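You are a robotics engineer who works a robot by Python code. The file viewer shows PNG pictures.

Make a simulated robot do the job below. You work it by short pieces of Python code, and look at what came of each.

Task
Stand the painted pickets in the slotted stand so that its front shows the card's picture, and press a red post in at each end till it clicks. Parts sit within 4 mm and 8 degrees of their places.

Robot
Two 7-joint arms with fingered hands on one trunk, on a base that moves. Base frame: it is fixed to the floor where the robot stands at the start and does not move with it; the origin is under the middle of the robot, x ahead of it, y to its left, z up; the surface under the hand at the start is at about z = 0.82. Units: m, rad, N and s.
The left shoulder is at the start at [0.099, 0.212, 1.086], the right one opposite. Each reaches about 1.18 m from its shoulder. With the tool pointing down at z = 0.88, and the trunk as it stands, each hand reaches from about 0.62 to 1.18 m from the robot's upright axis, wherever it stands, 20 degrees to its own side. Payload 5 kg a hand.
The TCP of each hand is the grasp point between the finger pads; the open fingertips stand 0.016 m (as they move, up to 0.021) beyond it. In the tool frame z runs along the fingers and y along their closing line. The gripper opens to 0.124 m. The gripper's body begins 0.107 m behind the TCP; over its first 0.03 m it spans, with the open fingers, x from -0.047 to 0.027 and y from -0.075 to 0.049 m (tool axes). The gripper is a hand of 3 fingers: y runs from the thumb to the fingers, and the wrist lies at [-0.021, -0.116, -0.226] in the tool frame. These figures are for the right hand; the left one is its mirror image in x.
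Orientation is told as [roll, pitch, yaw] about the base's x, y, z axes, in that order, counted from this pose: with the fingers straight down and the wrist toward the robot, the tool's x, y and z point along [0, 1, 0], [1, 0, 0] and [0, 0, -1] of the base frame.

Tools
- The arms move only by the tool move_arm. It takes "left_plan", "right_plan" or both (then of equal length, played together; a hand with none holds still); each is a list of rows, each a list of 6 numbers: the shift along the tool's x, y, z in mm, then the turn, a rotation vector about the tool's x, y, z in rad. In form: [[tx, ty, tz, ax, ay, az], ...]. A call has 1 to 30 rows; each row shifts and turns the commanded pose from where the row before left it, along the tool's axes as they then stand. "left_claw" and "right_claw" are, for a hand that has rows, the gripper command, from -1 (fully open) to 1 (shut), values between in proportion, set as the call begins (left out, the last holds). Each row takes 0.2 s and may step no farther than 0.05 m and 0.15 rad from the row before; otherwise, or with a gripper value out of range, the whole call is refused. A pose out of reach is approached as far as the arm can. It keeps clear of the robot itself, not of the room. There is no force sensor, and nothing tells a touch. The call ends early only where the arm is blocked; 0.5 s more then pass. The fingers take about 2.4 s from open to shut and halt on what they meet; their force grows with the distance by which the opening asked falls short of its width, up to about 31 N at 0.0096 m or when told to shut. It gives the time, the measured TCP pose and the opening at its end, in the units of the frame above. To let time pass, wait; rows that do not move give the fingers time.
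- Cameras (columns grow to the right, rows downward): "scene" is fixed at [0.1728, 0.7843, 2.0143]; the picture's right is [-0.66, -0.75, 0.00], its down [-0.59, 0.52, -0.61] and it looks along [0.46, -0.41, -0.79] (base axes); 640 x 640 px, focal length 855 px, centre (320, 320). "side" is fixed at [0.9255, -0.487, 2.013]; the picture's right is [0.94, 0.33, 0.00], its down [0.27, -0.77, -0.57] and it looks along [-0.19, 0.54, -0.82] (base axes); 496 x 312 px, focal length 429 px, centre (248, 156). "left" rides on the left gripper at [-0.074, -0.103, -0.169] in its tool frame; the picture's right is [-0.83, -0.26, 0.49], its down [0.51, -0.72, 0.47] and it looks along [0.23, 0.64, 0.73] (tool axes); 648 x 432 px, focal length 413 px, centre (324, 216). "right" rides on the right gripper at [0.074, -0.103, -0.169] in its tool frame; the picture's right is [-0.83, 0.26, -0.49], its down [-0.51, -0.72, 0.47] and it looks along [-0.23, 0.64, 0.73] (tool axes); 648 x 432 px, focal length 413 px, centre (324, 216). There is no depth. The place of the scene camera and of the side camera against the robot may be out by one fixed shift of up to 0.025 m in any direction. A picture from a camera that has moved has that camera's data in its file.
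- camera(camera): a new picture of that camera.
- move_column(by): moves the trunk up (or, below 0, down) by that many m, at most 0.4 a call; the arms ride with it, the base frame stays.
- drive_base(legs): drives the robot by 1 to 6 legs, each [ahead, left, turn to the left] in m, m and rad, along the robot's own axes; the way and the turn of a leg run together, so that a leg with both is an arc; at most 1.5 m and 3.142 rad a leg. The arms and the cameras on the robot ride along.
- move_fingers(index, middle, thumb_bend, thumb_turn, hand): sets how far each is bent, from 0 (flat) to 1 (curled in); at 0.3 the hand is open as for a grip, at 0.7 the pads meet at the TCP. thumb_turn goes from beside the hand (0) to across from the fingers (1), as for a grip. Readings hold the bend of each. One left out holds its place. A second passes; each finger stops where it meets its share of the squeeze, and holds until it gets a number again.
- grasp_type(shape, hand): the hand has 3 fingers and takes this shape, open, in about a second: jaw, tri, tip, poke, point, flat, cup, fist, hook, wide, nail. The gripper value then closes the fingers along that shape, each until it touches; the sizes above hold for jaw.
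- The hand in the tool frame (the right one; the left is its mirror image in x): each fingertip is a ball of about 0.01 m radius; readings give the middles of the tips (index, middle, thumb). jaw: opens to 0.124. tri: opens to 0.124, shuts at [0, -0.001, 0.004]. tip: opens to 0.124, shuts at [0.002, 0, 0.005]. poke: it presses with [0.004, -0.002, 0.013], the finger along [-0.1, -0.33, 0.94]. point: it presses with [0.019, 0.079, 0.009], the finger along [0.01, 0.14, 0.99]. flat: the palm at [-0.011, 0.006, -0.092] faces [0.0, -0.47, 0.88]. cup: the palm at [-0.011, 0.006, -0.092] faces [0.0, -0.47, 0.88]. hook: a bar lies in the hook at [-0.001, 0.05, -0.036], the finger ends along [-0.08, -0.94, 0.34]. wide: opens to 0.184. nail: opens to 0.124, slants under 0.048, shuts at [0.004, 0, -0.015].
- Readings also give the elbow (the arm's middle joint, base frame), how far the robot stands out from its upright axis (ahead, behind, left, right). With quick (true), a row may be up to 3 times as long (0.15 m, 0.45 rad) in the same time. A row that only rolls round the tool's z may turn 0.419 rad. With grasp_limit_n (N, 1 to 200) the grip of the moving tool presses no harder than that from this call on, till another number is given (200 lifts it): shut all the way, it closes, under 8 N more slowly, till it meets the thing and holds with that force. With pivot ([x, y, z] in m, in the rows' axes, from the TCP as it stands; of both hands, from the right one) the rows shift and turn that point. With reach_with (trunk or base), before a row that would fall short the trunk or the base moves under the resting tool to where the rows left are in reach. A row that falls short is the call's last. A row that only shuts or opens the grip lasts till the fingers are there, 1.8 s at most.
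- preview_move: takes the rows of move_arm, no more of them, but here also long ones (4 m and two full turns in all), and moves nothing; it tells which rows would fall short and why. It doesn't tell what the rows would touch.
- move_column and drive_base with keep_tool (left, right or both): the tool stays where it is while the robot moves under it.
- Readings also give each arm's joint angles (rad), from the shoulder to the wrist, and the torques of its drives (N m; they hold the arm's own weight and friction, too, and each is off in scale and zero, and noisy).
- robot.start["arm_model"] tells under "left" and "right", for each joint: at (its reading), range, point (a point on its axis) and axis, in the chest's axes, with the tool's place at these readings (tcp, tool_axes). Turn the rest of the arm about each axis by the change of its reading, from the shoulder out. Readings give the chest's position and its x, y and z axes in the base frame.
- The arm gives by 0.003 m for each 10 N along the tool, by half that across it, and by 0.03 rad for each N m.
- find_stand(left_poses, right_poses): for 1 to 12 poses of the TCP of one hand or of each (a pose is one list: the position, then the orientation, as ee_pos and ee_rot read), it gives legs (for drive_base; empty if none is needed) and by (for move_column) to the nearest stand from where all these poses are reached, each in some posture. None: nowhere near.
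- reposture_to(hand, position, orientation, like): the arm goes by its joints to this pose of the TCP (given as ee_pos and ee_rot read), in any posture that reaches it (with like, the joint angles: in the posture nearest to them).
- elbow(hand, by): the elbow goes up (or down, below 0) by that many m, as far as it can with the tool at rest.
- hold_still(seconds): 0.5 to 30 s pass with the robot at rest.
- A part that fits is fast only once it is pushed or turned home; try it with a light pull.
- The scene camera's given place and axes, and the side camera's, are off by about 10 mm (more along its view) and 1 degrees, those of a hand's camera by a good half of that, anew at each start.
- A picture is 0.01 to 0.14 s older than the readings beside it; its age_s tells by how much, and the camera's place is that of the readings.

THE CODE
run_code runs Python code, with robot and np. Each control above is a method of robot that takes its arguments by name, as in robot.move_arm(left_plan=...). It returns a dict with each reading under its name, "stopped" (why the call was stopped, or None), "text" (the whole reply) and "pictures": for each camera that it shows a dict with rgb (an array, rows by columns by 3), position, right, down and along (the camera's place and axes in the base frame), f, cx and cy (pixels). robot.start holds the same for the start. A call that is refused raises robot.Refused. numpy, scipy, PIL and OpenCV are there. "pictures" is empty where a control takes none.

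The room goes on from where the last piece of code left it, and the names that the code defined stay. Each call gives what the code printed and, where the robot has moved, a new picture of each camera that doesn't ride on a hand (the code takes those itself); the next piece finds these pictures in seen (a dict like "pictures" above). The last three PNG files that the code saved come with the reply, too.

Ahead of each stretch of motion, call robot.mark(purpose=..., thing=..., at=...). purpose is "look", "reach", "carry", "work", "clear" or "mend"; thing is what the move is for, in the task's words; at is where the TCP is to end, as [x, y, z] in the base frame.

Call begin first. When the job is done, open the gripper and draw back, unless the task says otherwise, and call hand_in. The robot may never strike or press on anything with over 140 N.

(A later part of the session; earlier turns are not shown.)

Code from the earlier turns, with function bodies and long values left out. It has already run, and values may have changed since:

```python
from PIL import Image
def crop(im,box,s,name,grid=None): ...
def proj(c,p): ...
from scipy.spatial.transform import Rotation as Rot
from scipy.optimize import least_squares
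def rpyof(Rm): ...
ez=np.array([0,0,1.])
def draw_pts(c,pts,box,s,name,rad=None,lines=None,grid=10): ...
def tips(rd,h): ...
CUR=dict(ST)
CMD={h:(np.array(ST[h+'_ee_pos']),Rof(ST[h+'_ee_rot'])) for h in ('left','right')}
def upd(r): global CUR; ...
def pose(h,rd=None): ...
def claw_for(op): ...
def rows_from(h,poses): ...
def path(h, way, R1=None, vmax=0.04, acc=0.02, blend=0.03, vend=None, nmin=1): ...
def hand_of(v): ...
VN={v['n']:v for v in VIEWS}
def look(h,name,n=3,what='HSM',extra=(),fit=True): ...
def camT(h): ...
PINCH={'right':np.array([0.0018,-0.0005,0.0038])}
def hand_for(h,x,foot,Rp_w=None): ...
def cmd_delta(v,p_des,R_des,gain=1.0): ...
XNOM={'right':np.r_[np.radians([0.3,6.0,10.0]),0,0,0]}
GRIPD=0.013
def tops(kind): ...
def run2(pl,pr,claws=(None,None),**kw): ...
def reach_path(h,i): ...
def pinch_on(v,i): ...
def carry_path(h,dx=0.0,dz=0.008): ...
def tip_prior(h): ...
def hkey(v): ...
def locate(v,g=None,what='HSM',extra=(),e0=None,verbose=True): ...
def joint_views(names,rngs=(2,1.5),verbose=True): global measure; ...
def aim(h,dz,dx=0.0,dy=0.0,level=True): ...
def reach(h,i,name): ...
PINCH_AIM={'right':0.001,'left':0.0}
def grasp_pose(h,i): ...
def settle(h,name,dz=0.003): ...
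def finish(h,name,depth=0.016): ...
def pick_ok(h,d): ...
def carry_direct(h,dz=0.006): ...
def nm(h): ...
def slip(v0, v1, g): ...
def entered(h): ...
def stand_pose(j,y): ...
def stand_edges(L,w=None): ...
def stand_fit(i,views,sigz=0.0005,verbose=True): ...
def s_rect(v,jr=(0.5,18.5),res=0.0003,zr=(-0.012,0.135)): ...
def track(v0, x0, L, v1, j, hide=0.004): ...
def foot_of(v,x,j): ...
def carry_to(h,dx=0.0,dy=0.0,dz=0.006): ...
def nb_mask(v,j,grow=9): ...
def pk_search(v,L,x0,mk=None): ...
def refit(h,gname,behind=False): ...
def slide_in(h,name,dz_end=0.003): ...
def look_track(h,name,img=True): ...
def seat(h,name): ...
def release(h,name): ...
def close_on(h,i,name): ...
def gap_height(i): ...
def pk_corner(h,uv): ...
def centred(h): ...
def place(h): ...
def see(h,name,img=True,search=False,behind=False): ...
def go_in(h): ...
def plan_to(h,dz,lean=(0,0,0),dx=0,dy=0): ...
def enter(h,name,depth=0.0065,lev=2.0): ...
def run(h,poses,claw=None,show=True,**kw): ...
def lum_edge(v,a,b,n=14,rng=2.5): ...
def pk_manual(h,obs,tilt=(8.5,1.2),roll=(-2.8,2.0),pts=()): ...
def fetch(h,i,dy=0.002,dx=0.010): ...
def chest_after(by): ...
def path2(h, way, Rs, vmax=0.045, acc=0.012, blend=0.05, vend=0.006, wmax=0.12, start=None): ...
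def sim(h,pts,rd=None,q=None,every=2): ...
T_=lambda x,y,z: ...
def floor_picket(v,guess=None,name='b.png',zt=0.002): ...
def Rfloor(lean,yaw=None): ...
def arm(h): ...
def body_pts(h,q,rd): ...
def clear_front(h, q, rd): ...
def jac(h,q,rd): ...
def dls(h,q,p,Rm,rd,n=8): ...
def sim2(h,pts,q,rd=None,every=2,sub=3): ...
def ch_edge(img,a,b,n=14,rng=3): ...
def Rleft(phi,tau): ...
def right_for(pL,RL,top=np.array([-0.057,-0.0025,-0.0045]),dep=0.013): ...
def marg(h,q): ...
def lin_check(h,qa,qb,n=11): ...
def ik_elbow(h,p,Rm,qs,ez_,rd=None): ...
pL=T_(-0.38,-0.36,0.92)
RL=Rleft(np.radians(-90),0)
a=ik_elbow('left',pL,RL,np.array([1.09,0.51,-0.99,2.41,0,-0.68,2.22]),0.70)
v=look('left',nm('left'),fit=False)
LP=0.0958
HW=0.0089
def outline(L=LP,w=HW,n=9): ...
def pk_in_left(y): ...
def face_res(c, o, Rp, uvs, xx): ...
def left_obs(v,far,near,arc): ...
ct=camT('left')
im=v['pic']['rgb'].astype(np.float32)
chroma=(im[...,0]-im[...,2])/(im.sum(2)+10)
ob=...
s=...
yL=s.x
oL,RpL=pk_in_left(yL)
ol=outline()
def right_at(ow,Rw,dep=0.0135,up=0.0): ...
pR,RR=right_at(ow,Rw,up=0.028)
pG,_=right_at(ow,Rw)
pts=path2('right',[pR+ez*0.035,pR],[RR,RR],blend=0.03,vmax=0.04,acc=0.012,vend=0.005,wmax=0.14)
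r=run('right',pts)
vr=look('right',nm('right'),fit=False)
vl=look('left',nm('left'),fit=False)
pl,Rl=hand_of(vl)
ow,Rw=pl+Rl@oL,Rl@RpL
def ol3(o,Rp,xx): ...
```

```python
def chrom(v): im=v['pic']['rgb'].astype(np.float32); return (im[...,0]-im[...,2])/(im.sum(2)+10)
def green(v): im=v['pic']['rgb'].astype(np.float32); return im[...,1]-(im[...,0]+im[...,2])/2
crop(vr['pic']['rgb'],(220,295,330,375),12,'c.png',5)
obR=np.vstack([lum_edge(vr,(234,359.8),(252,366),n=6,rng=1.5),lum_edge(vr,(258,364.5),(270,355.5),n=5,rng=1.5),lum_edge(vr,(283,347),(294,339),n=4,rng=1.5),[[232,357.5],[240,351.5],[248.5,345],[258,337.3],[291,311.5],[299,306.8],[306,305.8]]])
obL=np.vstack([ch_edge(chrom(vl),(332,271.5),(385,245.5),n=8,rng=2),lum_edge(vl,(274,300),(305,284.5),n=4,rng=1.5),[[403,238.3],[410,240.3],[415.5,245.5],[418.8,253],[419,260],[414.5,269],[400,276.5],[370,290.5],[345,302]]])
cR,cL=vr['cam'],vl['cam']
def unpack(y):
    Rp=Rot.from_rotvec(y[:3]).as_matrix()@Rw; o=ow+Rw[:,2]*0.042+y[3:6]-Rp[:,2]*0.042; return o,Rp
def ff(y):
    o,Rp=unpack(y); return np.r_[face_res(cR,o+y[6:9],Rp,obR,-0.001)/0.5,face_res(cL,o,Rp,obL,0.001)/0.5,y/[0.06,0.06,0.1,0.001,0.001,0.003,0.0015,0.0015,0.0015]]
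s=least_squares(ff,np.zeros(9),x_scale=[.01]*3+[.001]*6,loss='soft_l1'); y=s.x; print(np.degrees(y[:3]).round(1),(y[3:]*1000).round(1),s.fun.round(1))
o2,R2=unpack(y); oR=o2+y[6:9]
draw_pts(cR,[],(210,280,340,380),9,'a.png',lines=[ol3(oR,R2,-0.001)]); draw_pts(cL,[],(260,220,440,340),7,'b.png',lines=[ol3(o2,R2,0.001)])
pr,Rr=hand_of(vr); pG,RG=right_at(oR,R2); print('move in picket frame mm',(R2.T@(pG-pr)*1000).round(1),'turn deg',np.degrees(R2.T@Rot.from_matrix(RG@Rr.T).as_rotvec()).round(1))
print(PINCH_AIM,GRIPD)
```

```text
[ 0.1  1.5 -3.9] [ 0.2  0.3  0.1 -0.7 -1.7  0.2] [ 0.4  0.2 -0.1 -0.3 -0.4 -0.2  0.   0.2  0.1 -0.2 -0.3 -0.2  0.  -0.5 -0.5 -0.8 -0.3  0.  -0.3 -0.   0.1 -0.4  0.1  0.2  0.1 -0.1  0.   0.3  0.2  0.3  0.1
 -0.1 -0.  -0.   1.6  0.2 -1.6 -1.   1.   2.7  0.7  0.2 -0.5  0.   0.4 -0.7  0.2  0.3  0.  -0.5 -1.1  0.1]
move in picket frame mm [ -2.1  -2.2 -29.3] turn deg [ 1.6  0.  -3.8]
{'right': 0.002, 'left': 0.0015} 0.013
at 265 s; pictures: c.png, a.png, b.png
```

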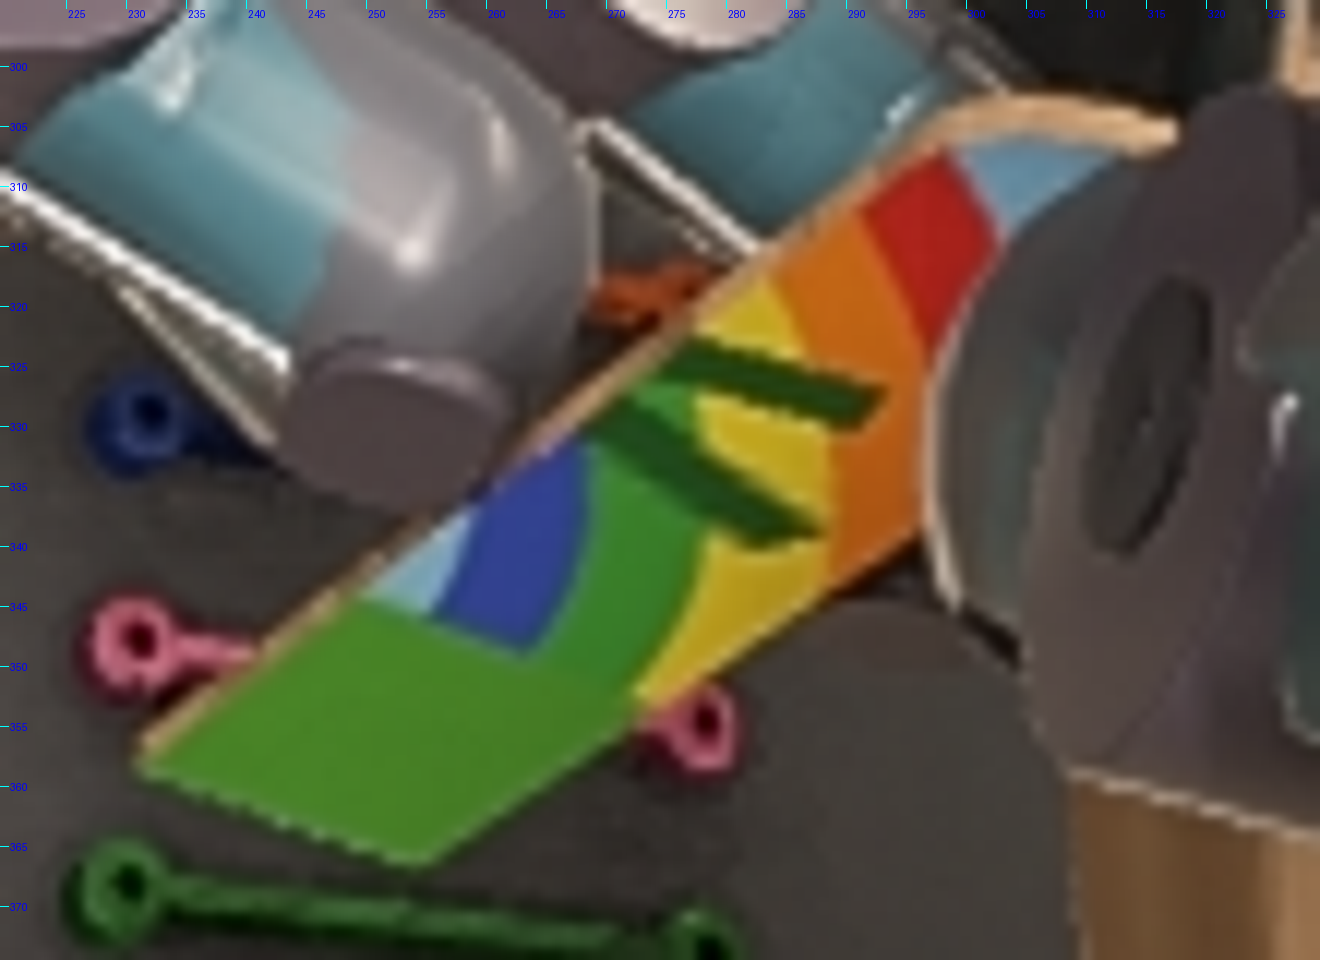

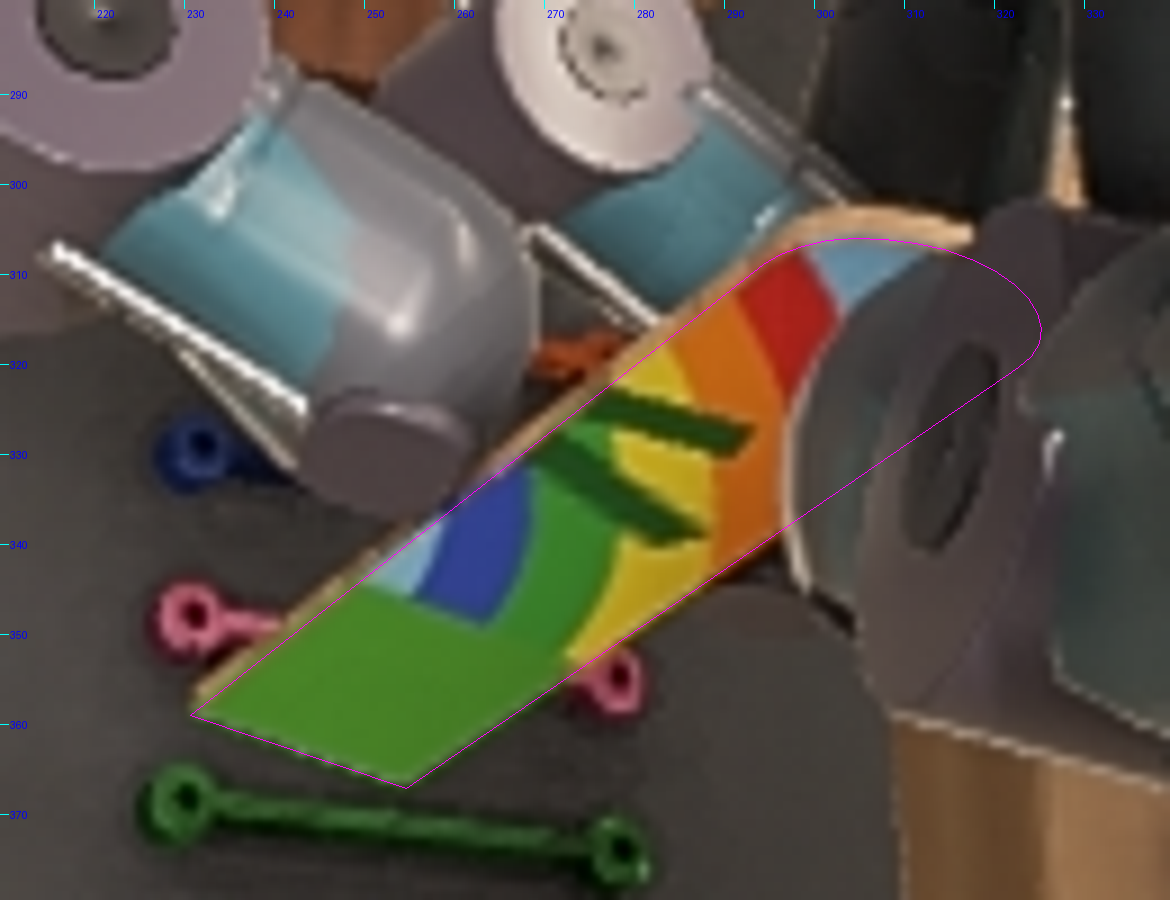

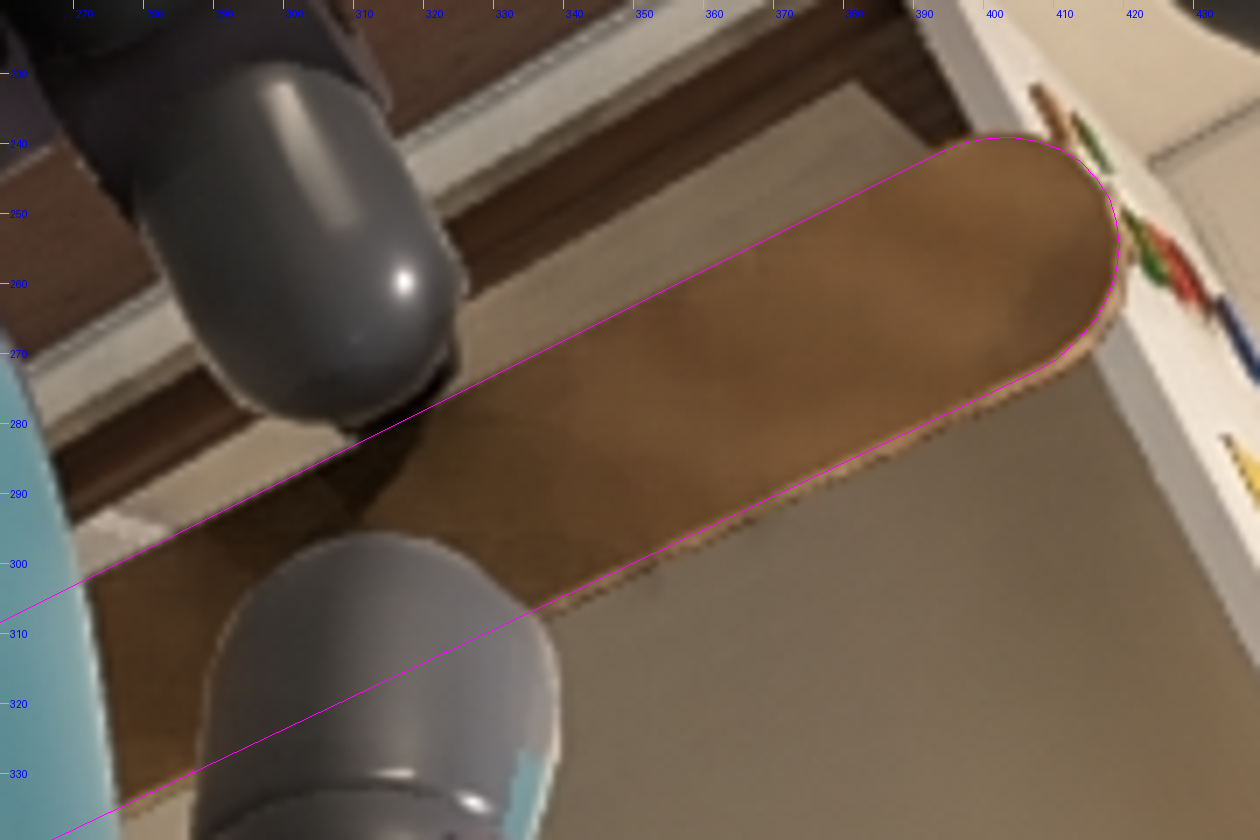

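```python
pG,RG=right_at(oR,R2,dep=0.0145); p1,R1=cmd_delta(vr,pG,RG)
r=run('right',path('right',[p1],R1,vmax=0.012,acc=0.006,vend=0.003))
vr=look('right',nm('right'),fit=False); vl=look('left',nm('left'),fit=False)
draw_pts(vr['cam'],[],(200,230,400,400),6,'a.png',lines=[ol3(oR,R2,-0.001)]); draw_pts(vl['cam'],tips(CUR,'right')[[0,2]],(280,170,500,350),6,'b.png',rad=0.01,lines=[ol3(o2,R2,0.001)])
pr,Rr=hand_of(vr); print('pinch in picket frame',(R2.T@(pr+Rr@PINCH['right']-oR)*1000).round(1))
```

```text
right t 266.0 rows 5 stopped None pos [ 0.5204 -0.1884  0.9642] err mm [0.4 1.  0.8] rot err [ 0.0026 -0.0082  0.0028] open 0.0244
pinch in picket frame [ 1.6 -0.  80.7]
at 266 s; pictures: scene, side, a.png, b.png
```

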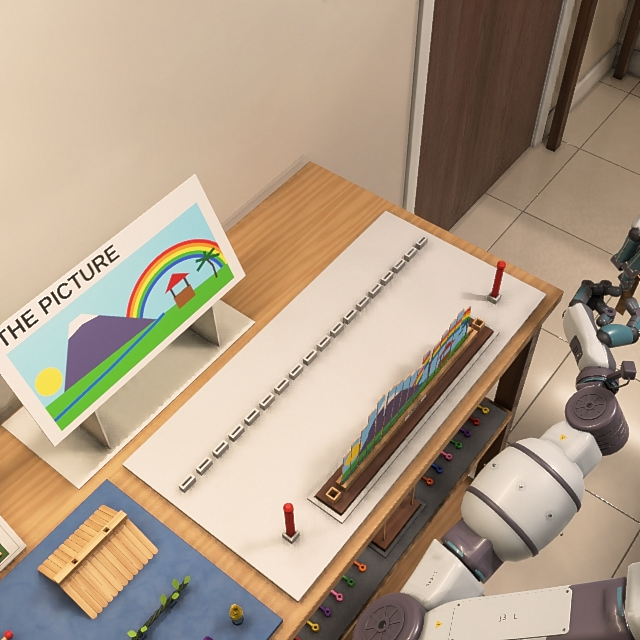

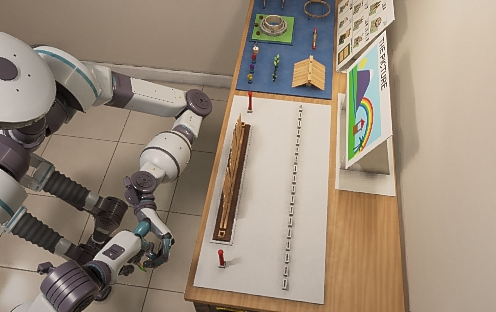

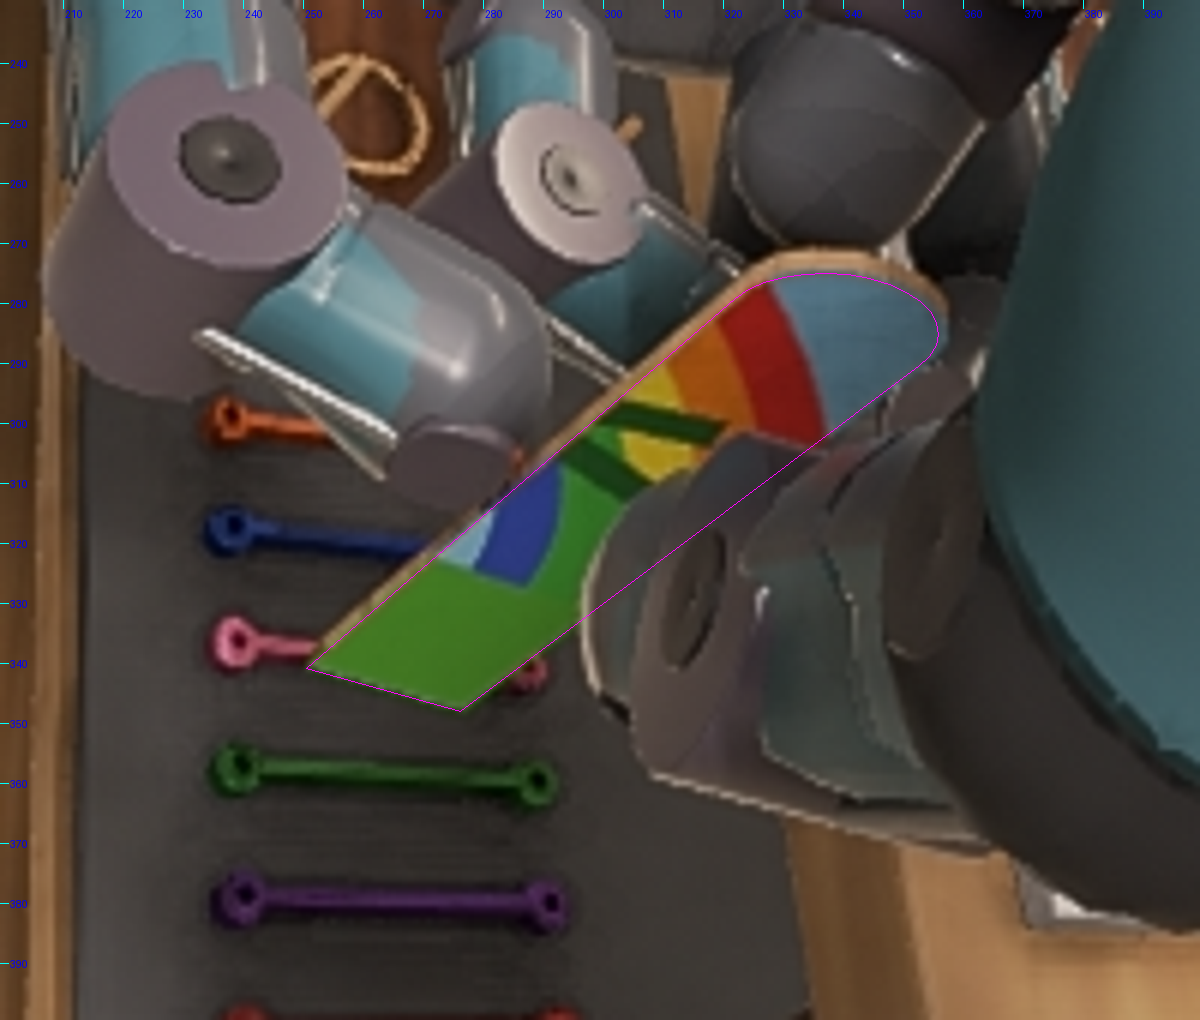

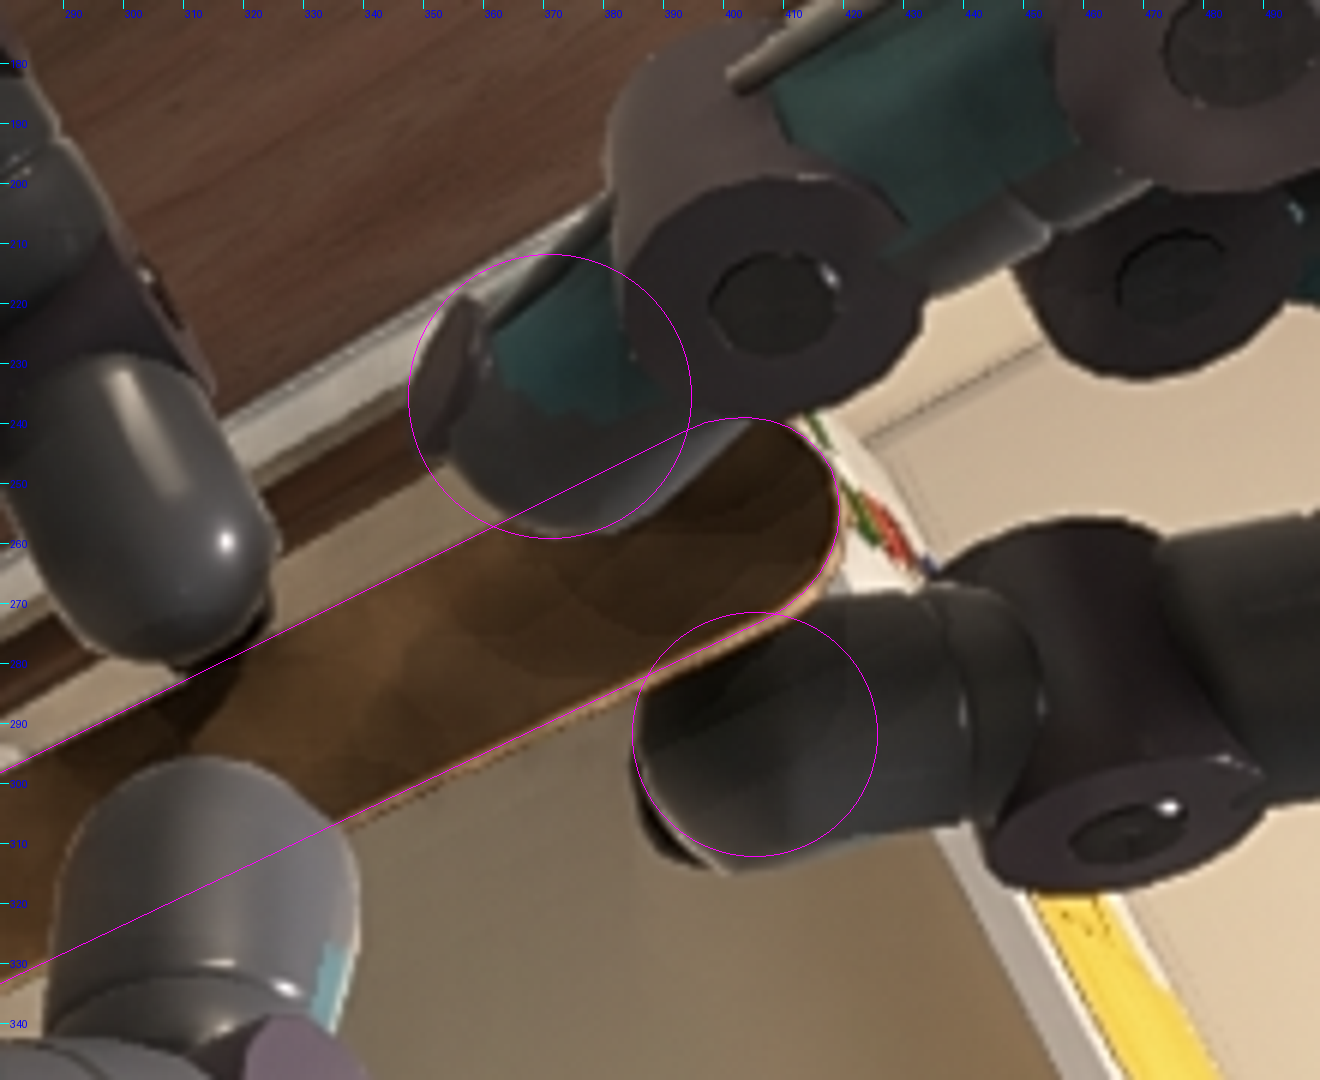

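```python
r=run('right',[CMD['right']],claw=1.0); print(r['right_fingertips'],r['left_opening'])
vr=look('right',nm('right'),fit=False); vl=look('left',nm('left'),fit=False)
draw_pts(vr['cam'],[],(200,230,400,400),6,'a.png',lines=[ol3(oR,R2,-0.001)]); draw_pts(vl['cam'],tips(CUR,'right')[[0,2]],(280,170,500,350),6,'b.png',rad=0.01,lines=[ol3(o2,R2,0.001)])
```

```text
right t 267.6 rows 1 stopped None pos [ 0.5204 -0.1885  0.9637] err mm [0.4 0.9 0.3] rot err [ 0.0026 -0.0082  0.0028] open 0.0
[[0.0042, 0.007, 0.0053], [-0.0119, -0.0039, -0.0597], [-0.0004, -0.0099, 0.0039]] 0.0093
at 268 s; pictures: scene, side, a.png, b.png
```

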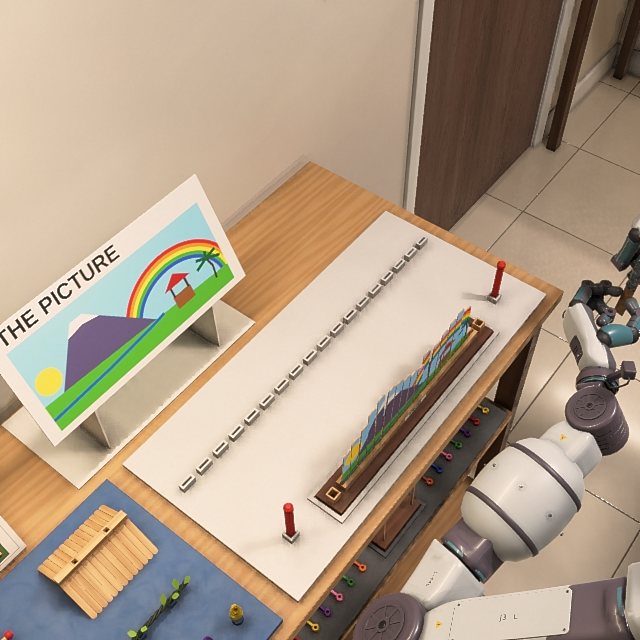

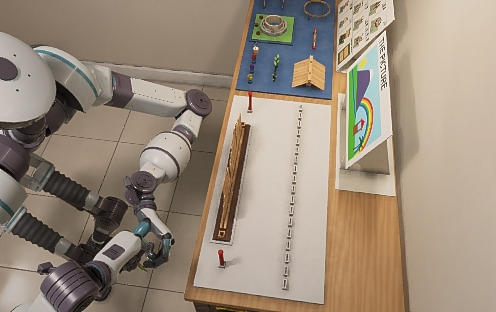

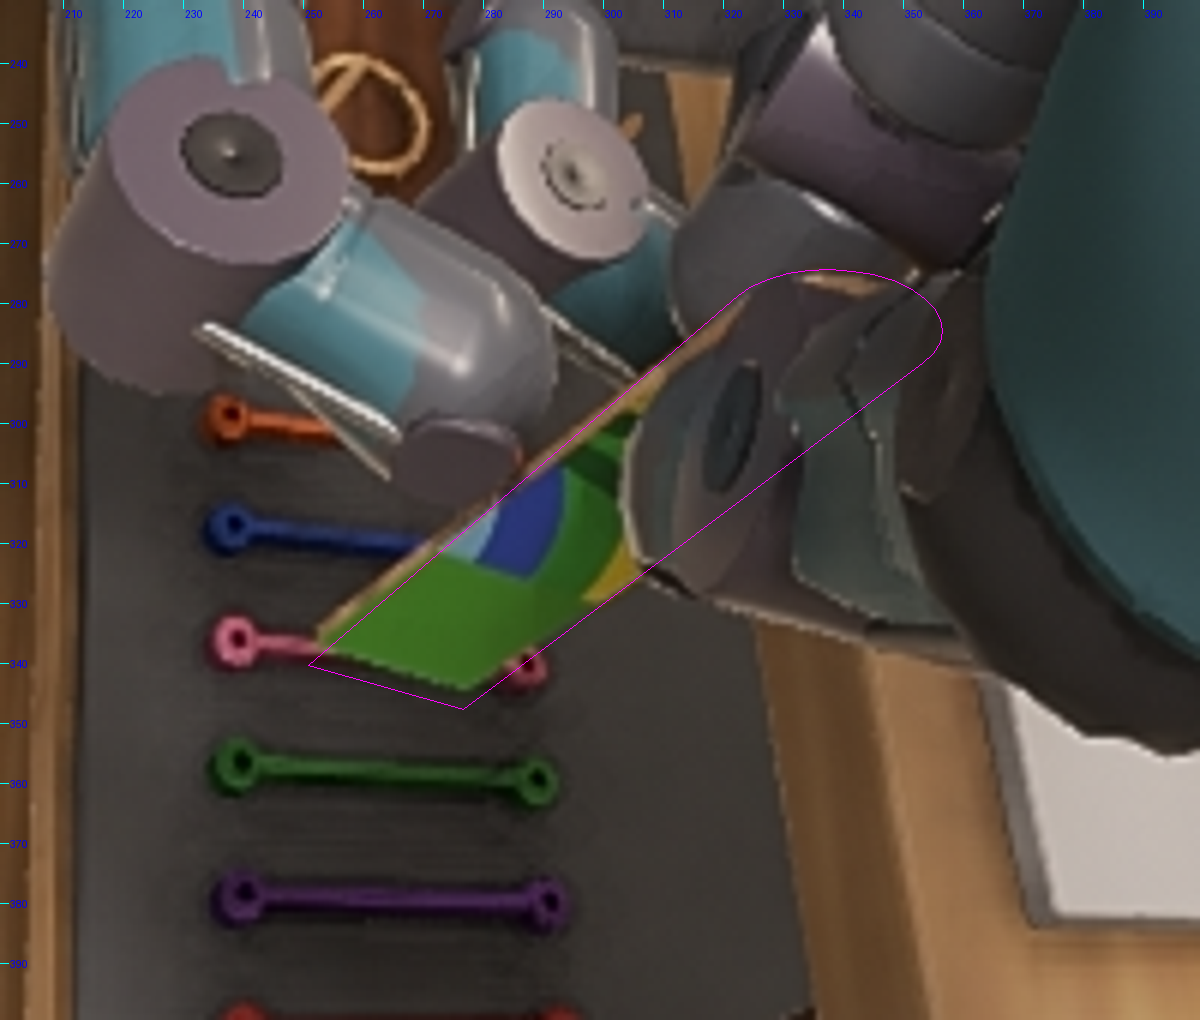

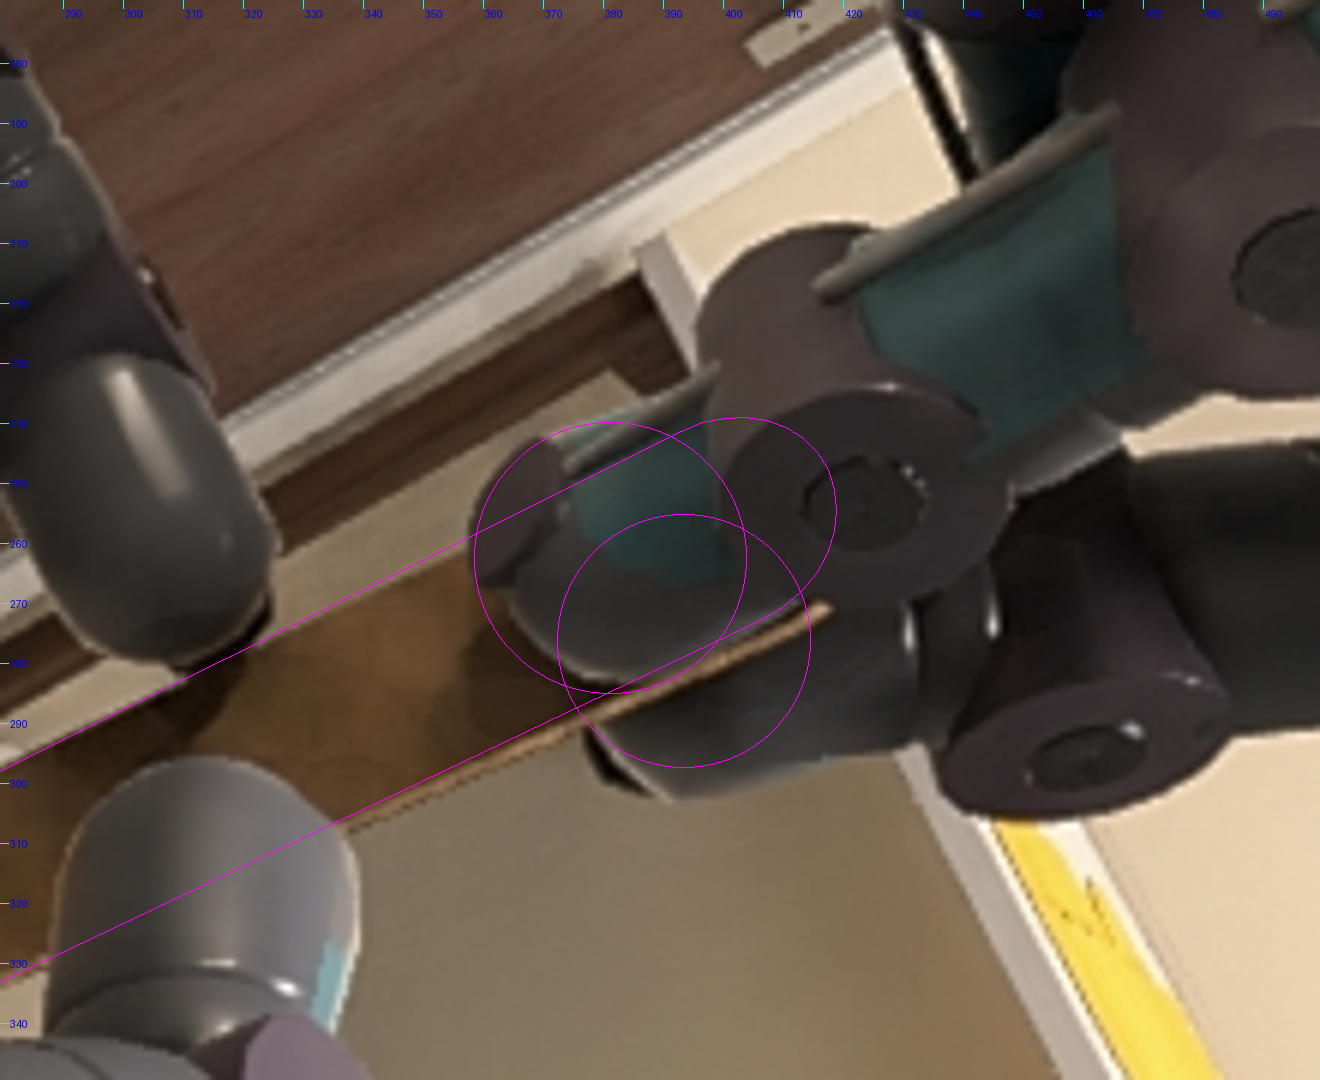

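```python
r=run('left',[CMD['left']],claw=claw_for(0.036)); print(r['right_opening'],r['right_fingertips'])
vr=look('right',nm('right'),fit=False)
crop(vr['pic']['rgb'],(200,230,400,400),6,'a.png',10)
PL=np.array([0.593,0.48,0.88]); PRr=np.array([0.70,-0.09,0.88])
def redness(im): f=im.astype(np.float32); return (f[...,0]-np.maximum(f[...,1],f[...,2])*1.9)
for P,nme in ((PL,'left post'),(PRr,'right post')):
    print(nme)
    for n,vv in VN.items():
        c=vv.get('cam')
        if c is None: continue
        zs=np.array([np.r_[P[:2],z] for z in (0.84,0.88,0.92)]); dep=(zs-c['position'])@c['along']
        if dep.min()<0.05: continue
        uv=proj(c,zs); H,W=vv['pic']['rgb'].shape[:2]
        ok=(uv[:,0]>5)&(uv[:,0]<W-5)&(uv[:,1]>5)&(uv[:,1]<H-5)
        if ok.sum()>=2:
            u,w=uv[1].round().astype(int); red=(redness(vv['pic']['rgb'][max(w-25,0):w+25,max(u-25,0):u+25])>10).sum()
            if red>60: print('  ',n,uv.round(0).tolist(),dep[1].round(2),red)
```

```text
left t 269.0 rows 1 stopped None pos [ 0.5233 -0.1897  0.9205] err mm [-0.1 -0.2  0.5] rot err [ 0.0038 -0.001   0.    ] open 0.0366
0.0 [[0.0053, 0.0064, 0.0071], [-0.0134, -0.0031, -0.0693], [-0.0002, -0.0097, 0.0027]]
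left post
   L0 [[479.0, 313.0], [468.0, 299.0], [456.0, 282.0]] 0.36 459
   R12 [[84.0, 296.0], [94.0, 265.0], [106.0, 225.0]] 0.22 1032
   R13 [[82.0, 292.0], [92.0, 258.0], [104.0, 215.0]] 0.21 1116
   R14a [[85.0, 283.0], [95.0, 247.0], [108.0, 200.0]] 0.2 1175
   R14b [[85.0, 282.0], [95.0, 246.0], [108.0, 200.0]] 0.2 1179
   L57 [[114.0, 431.0], [79.0, 421.0], [39.0, 411.0]] 0.41 643
   L58 [[106.0, 430.0], [70.0, 421.0], [30.0, 410.0]] 0.4 653
   L59 [[98.0, 428.0], [61.0, 418.0], [19.0, 407.0]] 0.39 662
   L60 [[99.0, 428.0], [62.0, 418.0], [20.0, 407.0]] 0.39 660
   L64 [[110.0, 432.0], [76.0, 423.0], [37.0, 413.0]] 0.42 614
   L87 [[157.0, 433.0], [120.0, 423.0], [79.0, 412.0]] 0.38 711
   L88 [[162.0, 424.0], [126.0, 415.0], [84.0, 405.0]] 0.38 677
   L89 [[152.0, 421.0], [114.0, 412.0], [71.0, 402.0]] 0.38 690
   L90 [[152.0, 422.0], [114.0, 412.0], [71.0, 402.0]] 0.38 687
   L95 [[208.0, 427.0], [175.0, 418.0], [137.0, 408.0]] 0.37 698
   L96 [[207.0, 427.0], [173.0, 418.0], [135.0, 408.0]] 0.37 697
   L97 [[199.0, 426.0], [164.0, 417.0], [125.0, 407.0]] 0.37 709
   L98 [[193.0, 426.0], [157.0, 417.0], [117.0, 406.0]] 0.36 724
   L99 [[192.0, 426.0], [157.0, 417.0], [116.0, 406.0]] 0.36 723
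   L102 [[251.0, 428.0], [218.0, 418.0], [179.0, 405.0]] 0.34 785
   L103 [[247.0, 415.0], [214.0, 404.0], [176.0, 391.0]] 0.34 777
   L104 [[239.0, 415.0], [205.0, 403.0], [165.0, 390.0]] 0.33 794
   L105 [[233.0, 412.0], [197.0, 401.0], [156.0, 387.0]] 0.33 801
   L106 [[232.0, 412.0], [197.0, 401.0], [155.0, 387.0]] 0.33 616
   L110 [[242.0, 425.0], [210.0, 414.0], [173.0, 402.0]] 0.36 751
   L111 [[233.0, 425.0], [200.0, 414.0], [162.0, 401.0]] 0.35 765
   L112 [[225.0, 421.0], [191.0, 410.0], [152.0, 397.0]] 0.35 774
   L113 [[226.0, 421.0], [192.0, 410.0], [152.0, 396.0]] 0.35 774
   L116 [[282.0, 417.0], [249.0, 404.0], [210.0, 390.0]] 0.31 848
   L117 [[270.0, 397.0], [235.0, 383.0], [194.0, 366.0]] 0.31 389
   L118 [[259.0, 395.0], [222.0, 380.0], [179.0, 363.0]] 0.3 463
   L119 [[253.0, 394.0], [216.0, 379.0], [171.0, 361.0]] 0.3 409
   R130 [[335.0, 49.0], [347.0, 32.0], [360.0, 13.0]] 0.77 275
right post
   R5 [[412.0, 427.0], [446.0, 422.0], [487.0, 416.0]] 0.31 886
   R6 [[422.0, 399.0], [457.0, 386.0], [498.0, 370.0]] 0.32 815
   R7 [[431.0, 398.0], [467.0, 385.0], [510.0, 369.0]] 0.31 814
   R8 [[439.0, 395.0], [476.0, 381.0], [521.0, 365.0]] 0.31 841
   R9 [[439.0, 396.0], [477.0, 382.0], [522.0, 365.0]] 0.3 820
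   R34 [[528.0, 424.0], [566.0, 414.0], [611.0, 403.0]] 0.36 797
   R35 [[529.0, 421.0], [567.0, 411.0], [612.0, 400.0]] 0.36 782
   R36 [[535.0, 420.0], [574.0, 411.0], [621.0, 399.0]] 0.36 787
   R37a [[547.0, 417.0], [588.0, 406.0], [637.0, 394.0]] 0.35 807
   R37b [[547.0, 416.0], [588.0, 406.0], [637.0, 394.0]] 0.35 807
   R40 [[501.0, 422.0], [537.0, 412.0], [579.0, 401.0]] 0.36 788
   R41 [[511.0, 418.0], [549.0, 408.0], [593.0, 397.0]] 0.35 816
   R42a [[521.0, 416.0], [561.0, 405.0], [607.0, 393.0]] 0.35 832
   R42b [[522.0, 416.0], [561.0, 405.0], [608.0, 393.0]] 0.35 831
   R45 [[438.0, 413.0], [470.0, 402.0], [509.0, 390.0]] 0.35 807
   R46 [[446.0, 412.0], [480.0, 401.0], [520.0, 389.0]] 0.34 801
   R47a [[455.0, 409.0], [491.0, 398.0], [533.0, 385.0]] 0.33 801
   R47b [[455.0, 409.0], [491.0, 398.0], [533.0, 384.0]] 0.33 794
   R50 [[388.0, 380.0], [422.0, 365.0], [462.0, 347.0]] 0.3 611
   R51 [[396.0, 380.0], [432.0, 364.0], [475.0, 345.0]] 0.29 680
   R52a [[407.0, 375.0], [445.0, 358.0], [491.0, 338.0]] 0.28 683
   L80 [[648.0, 299.0], [642.0, 264.0], [635.0, 219.0]] 0.19 1087
   L81 [[646.0, 293.0], [640.0, 256.0], [633.0, 208.0]] 0.19 1069
   L82 [[646.0, 287.0], [640.0, 248.0], [632.0, 196.0]] 0.18 1070
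   L83 [[646.0, 287.0], [640.0, 248.0], [633.0, 196.0]] 0.18 1076
   L129 [[66.0, 69.0], [110.0, 30.0], [158.0, -12.0]] 0.25 958
   L131 [[66.0, 69.0], [110.0, 30.0], [157.0, -12.0]] 0.25 921
   L133 [[66.0, 69.0], [110.0, 30.0], [158.0, -12.0]] 0.25 951
   L135 [[66.0, 69.0], [110.0, 30.0], [157.0, -12.0]] 0.25 938
at 269 s; pictures: scene, side, a.png
```

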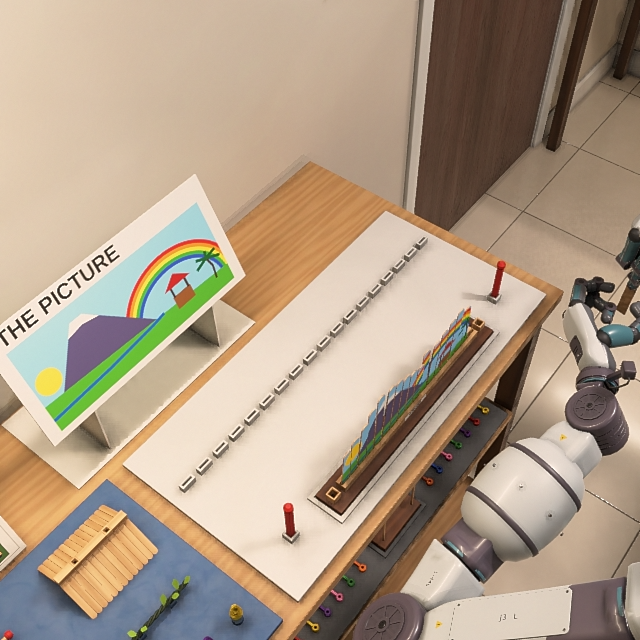

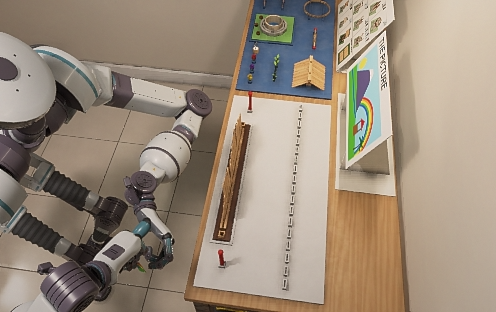

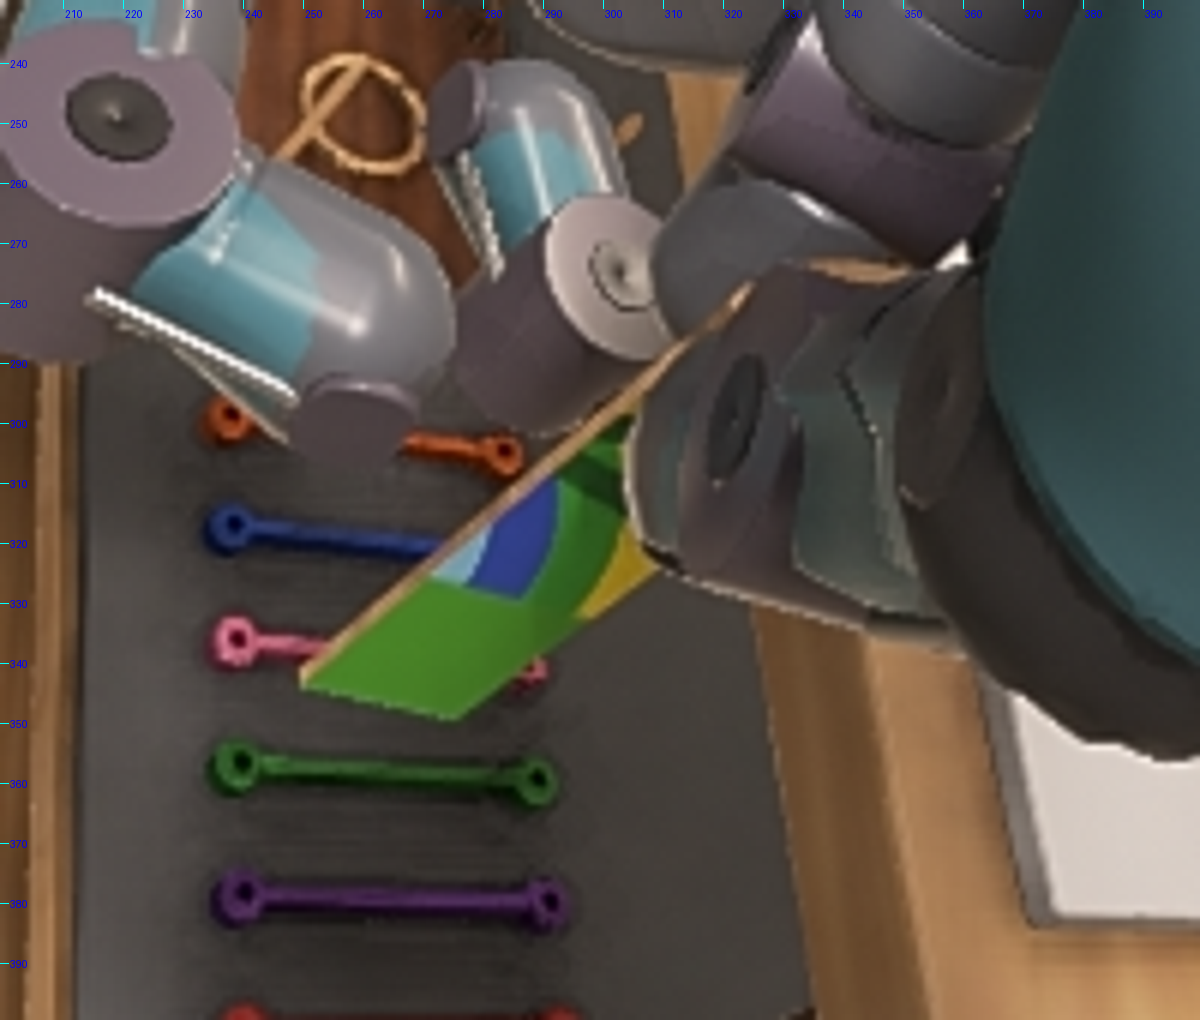

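```python
def tile(items,name,s=6):
    ims=[]
    for n,box in items:
        crop(VN[n]['pic']['rgb'],box,s,'t.png',10); ims.append(Image.open('t.png').copy())
    W=sum(i.width for i in ims); H=max(i.height for i in ims); o=Image.new('RGB',(W,H)); x=0
    for i in ims: o.paste(i,(x,0)); x+=i.width
    o.save(name)
tile([('R14a',(45,160,150,320)),('L116',(170,355,310,432))],'a.png',7)
tile([('R8',(405,325,555,425)),('L80',(590,180,648,335))],'b.png',7)
tile([('L129',(20,0,160,100)),('L0',(430,255,505,335))],'c.png',8)
```

```text
at 269 s; pictures: b.png, t.png, c.png
```

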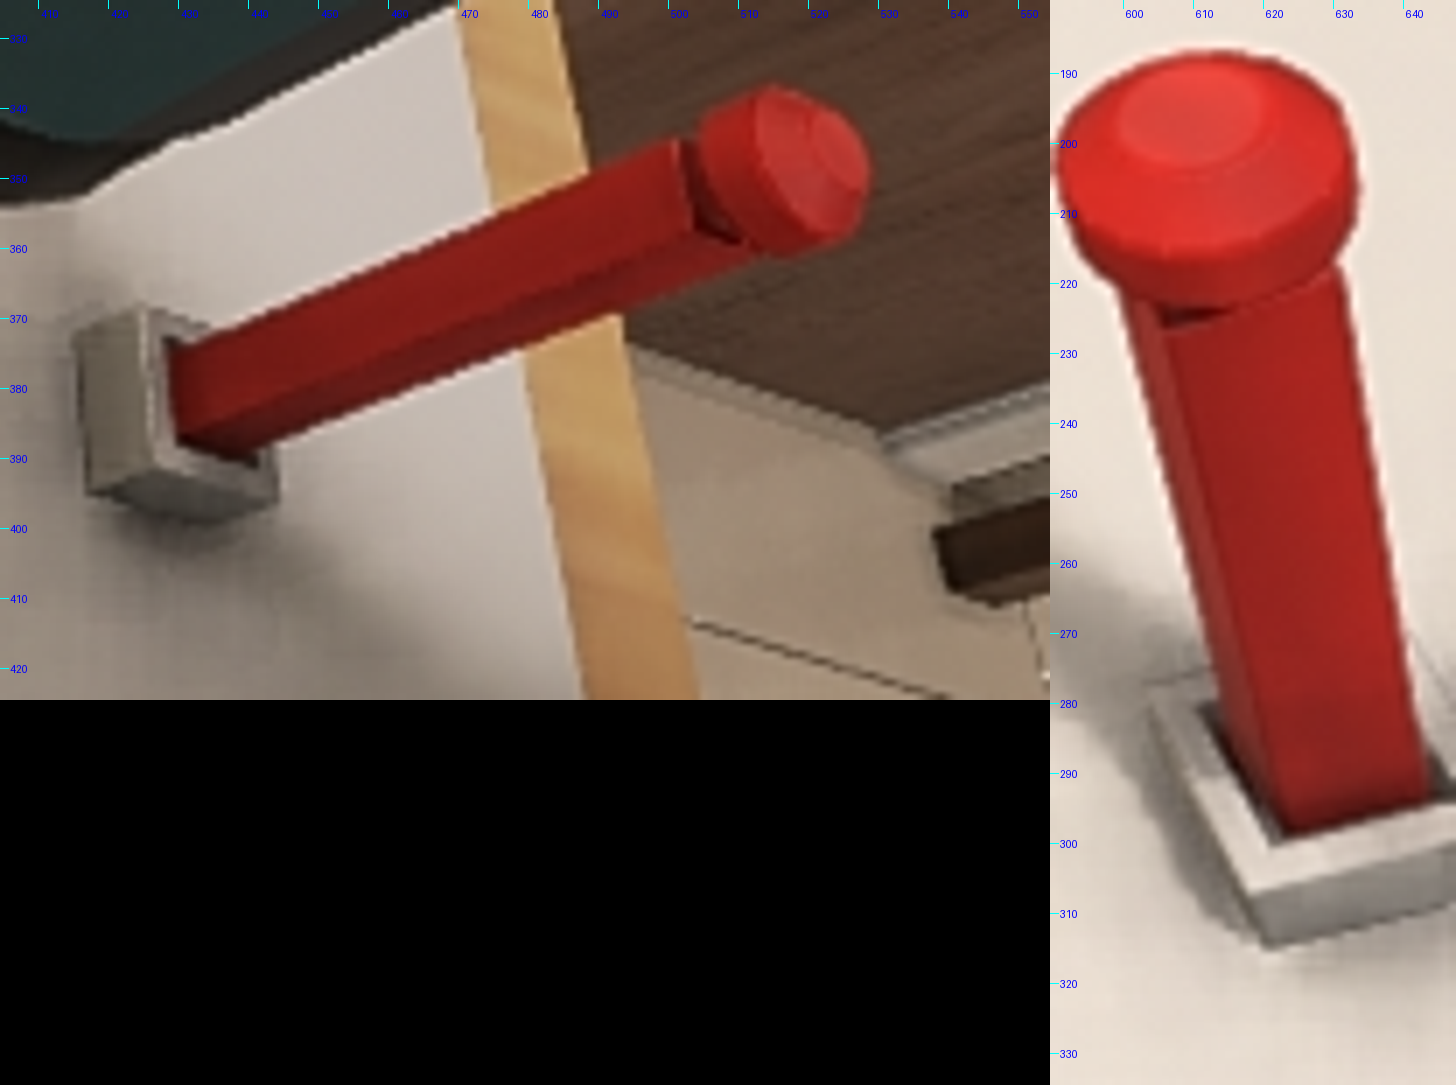

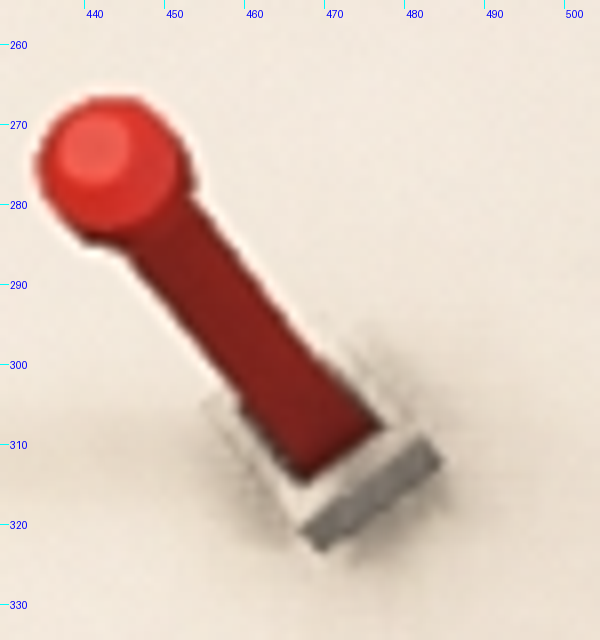

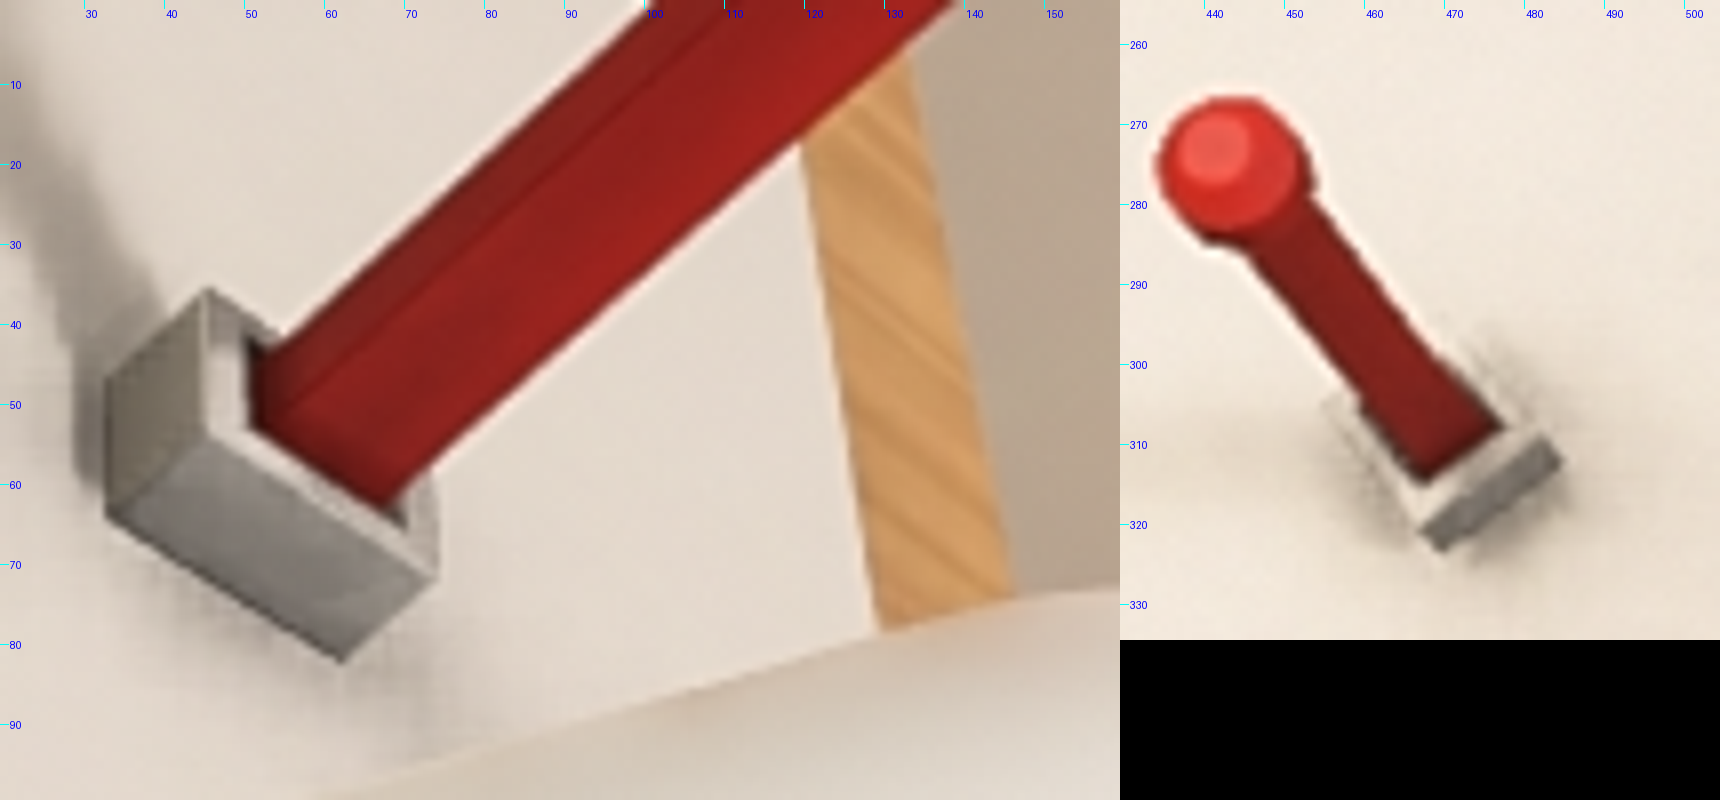

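View /tmp/a.png

```text
The path /tmp/a.png does not exist. Please provide a valid path.
```

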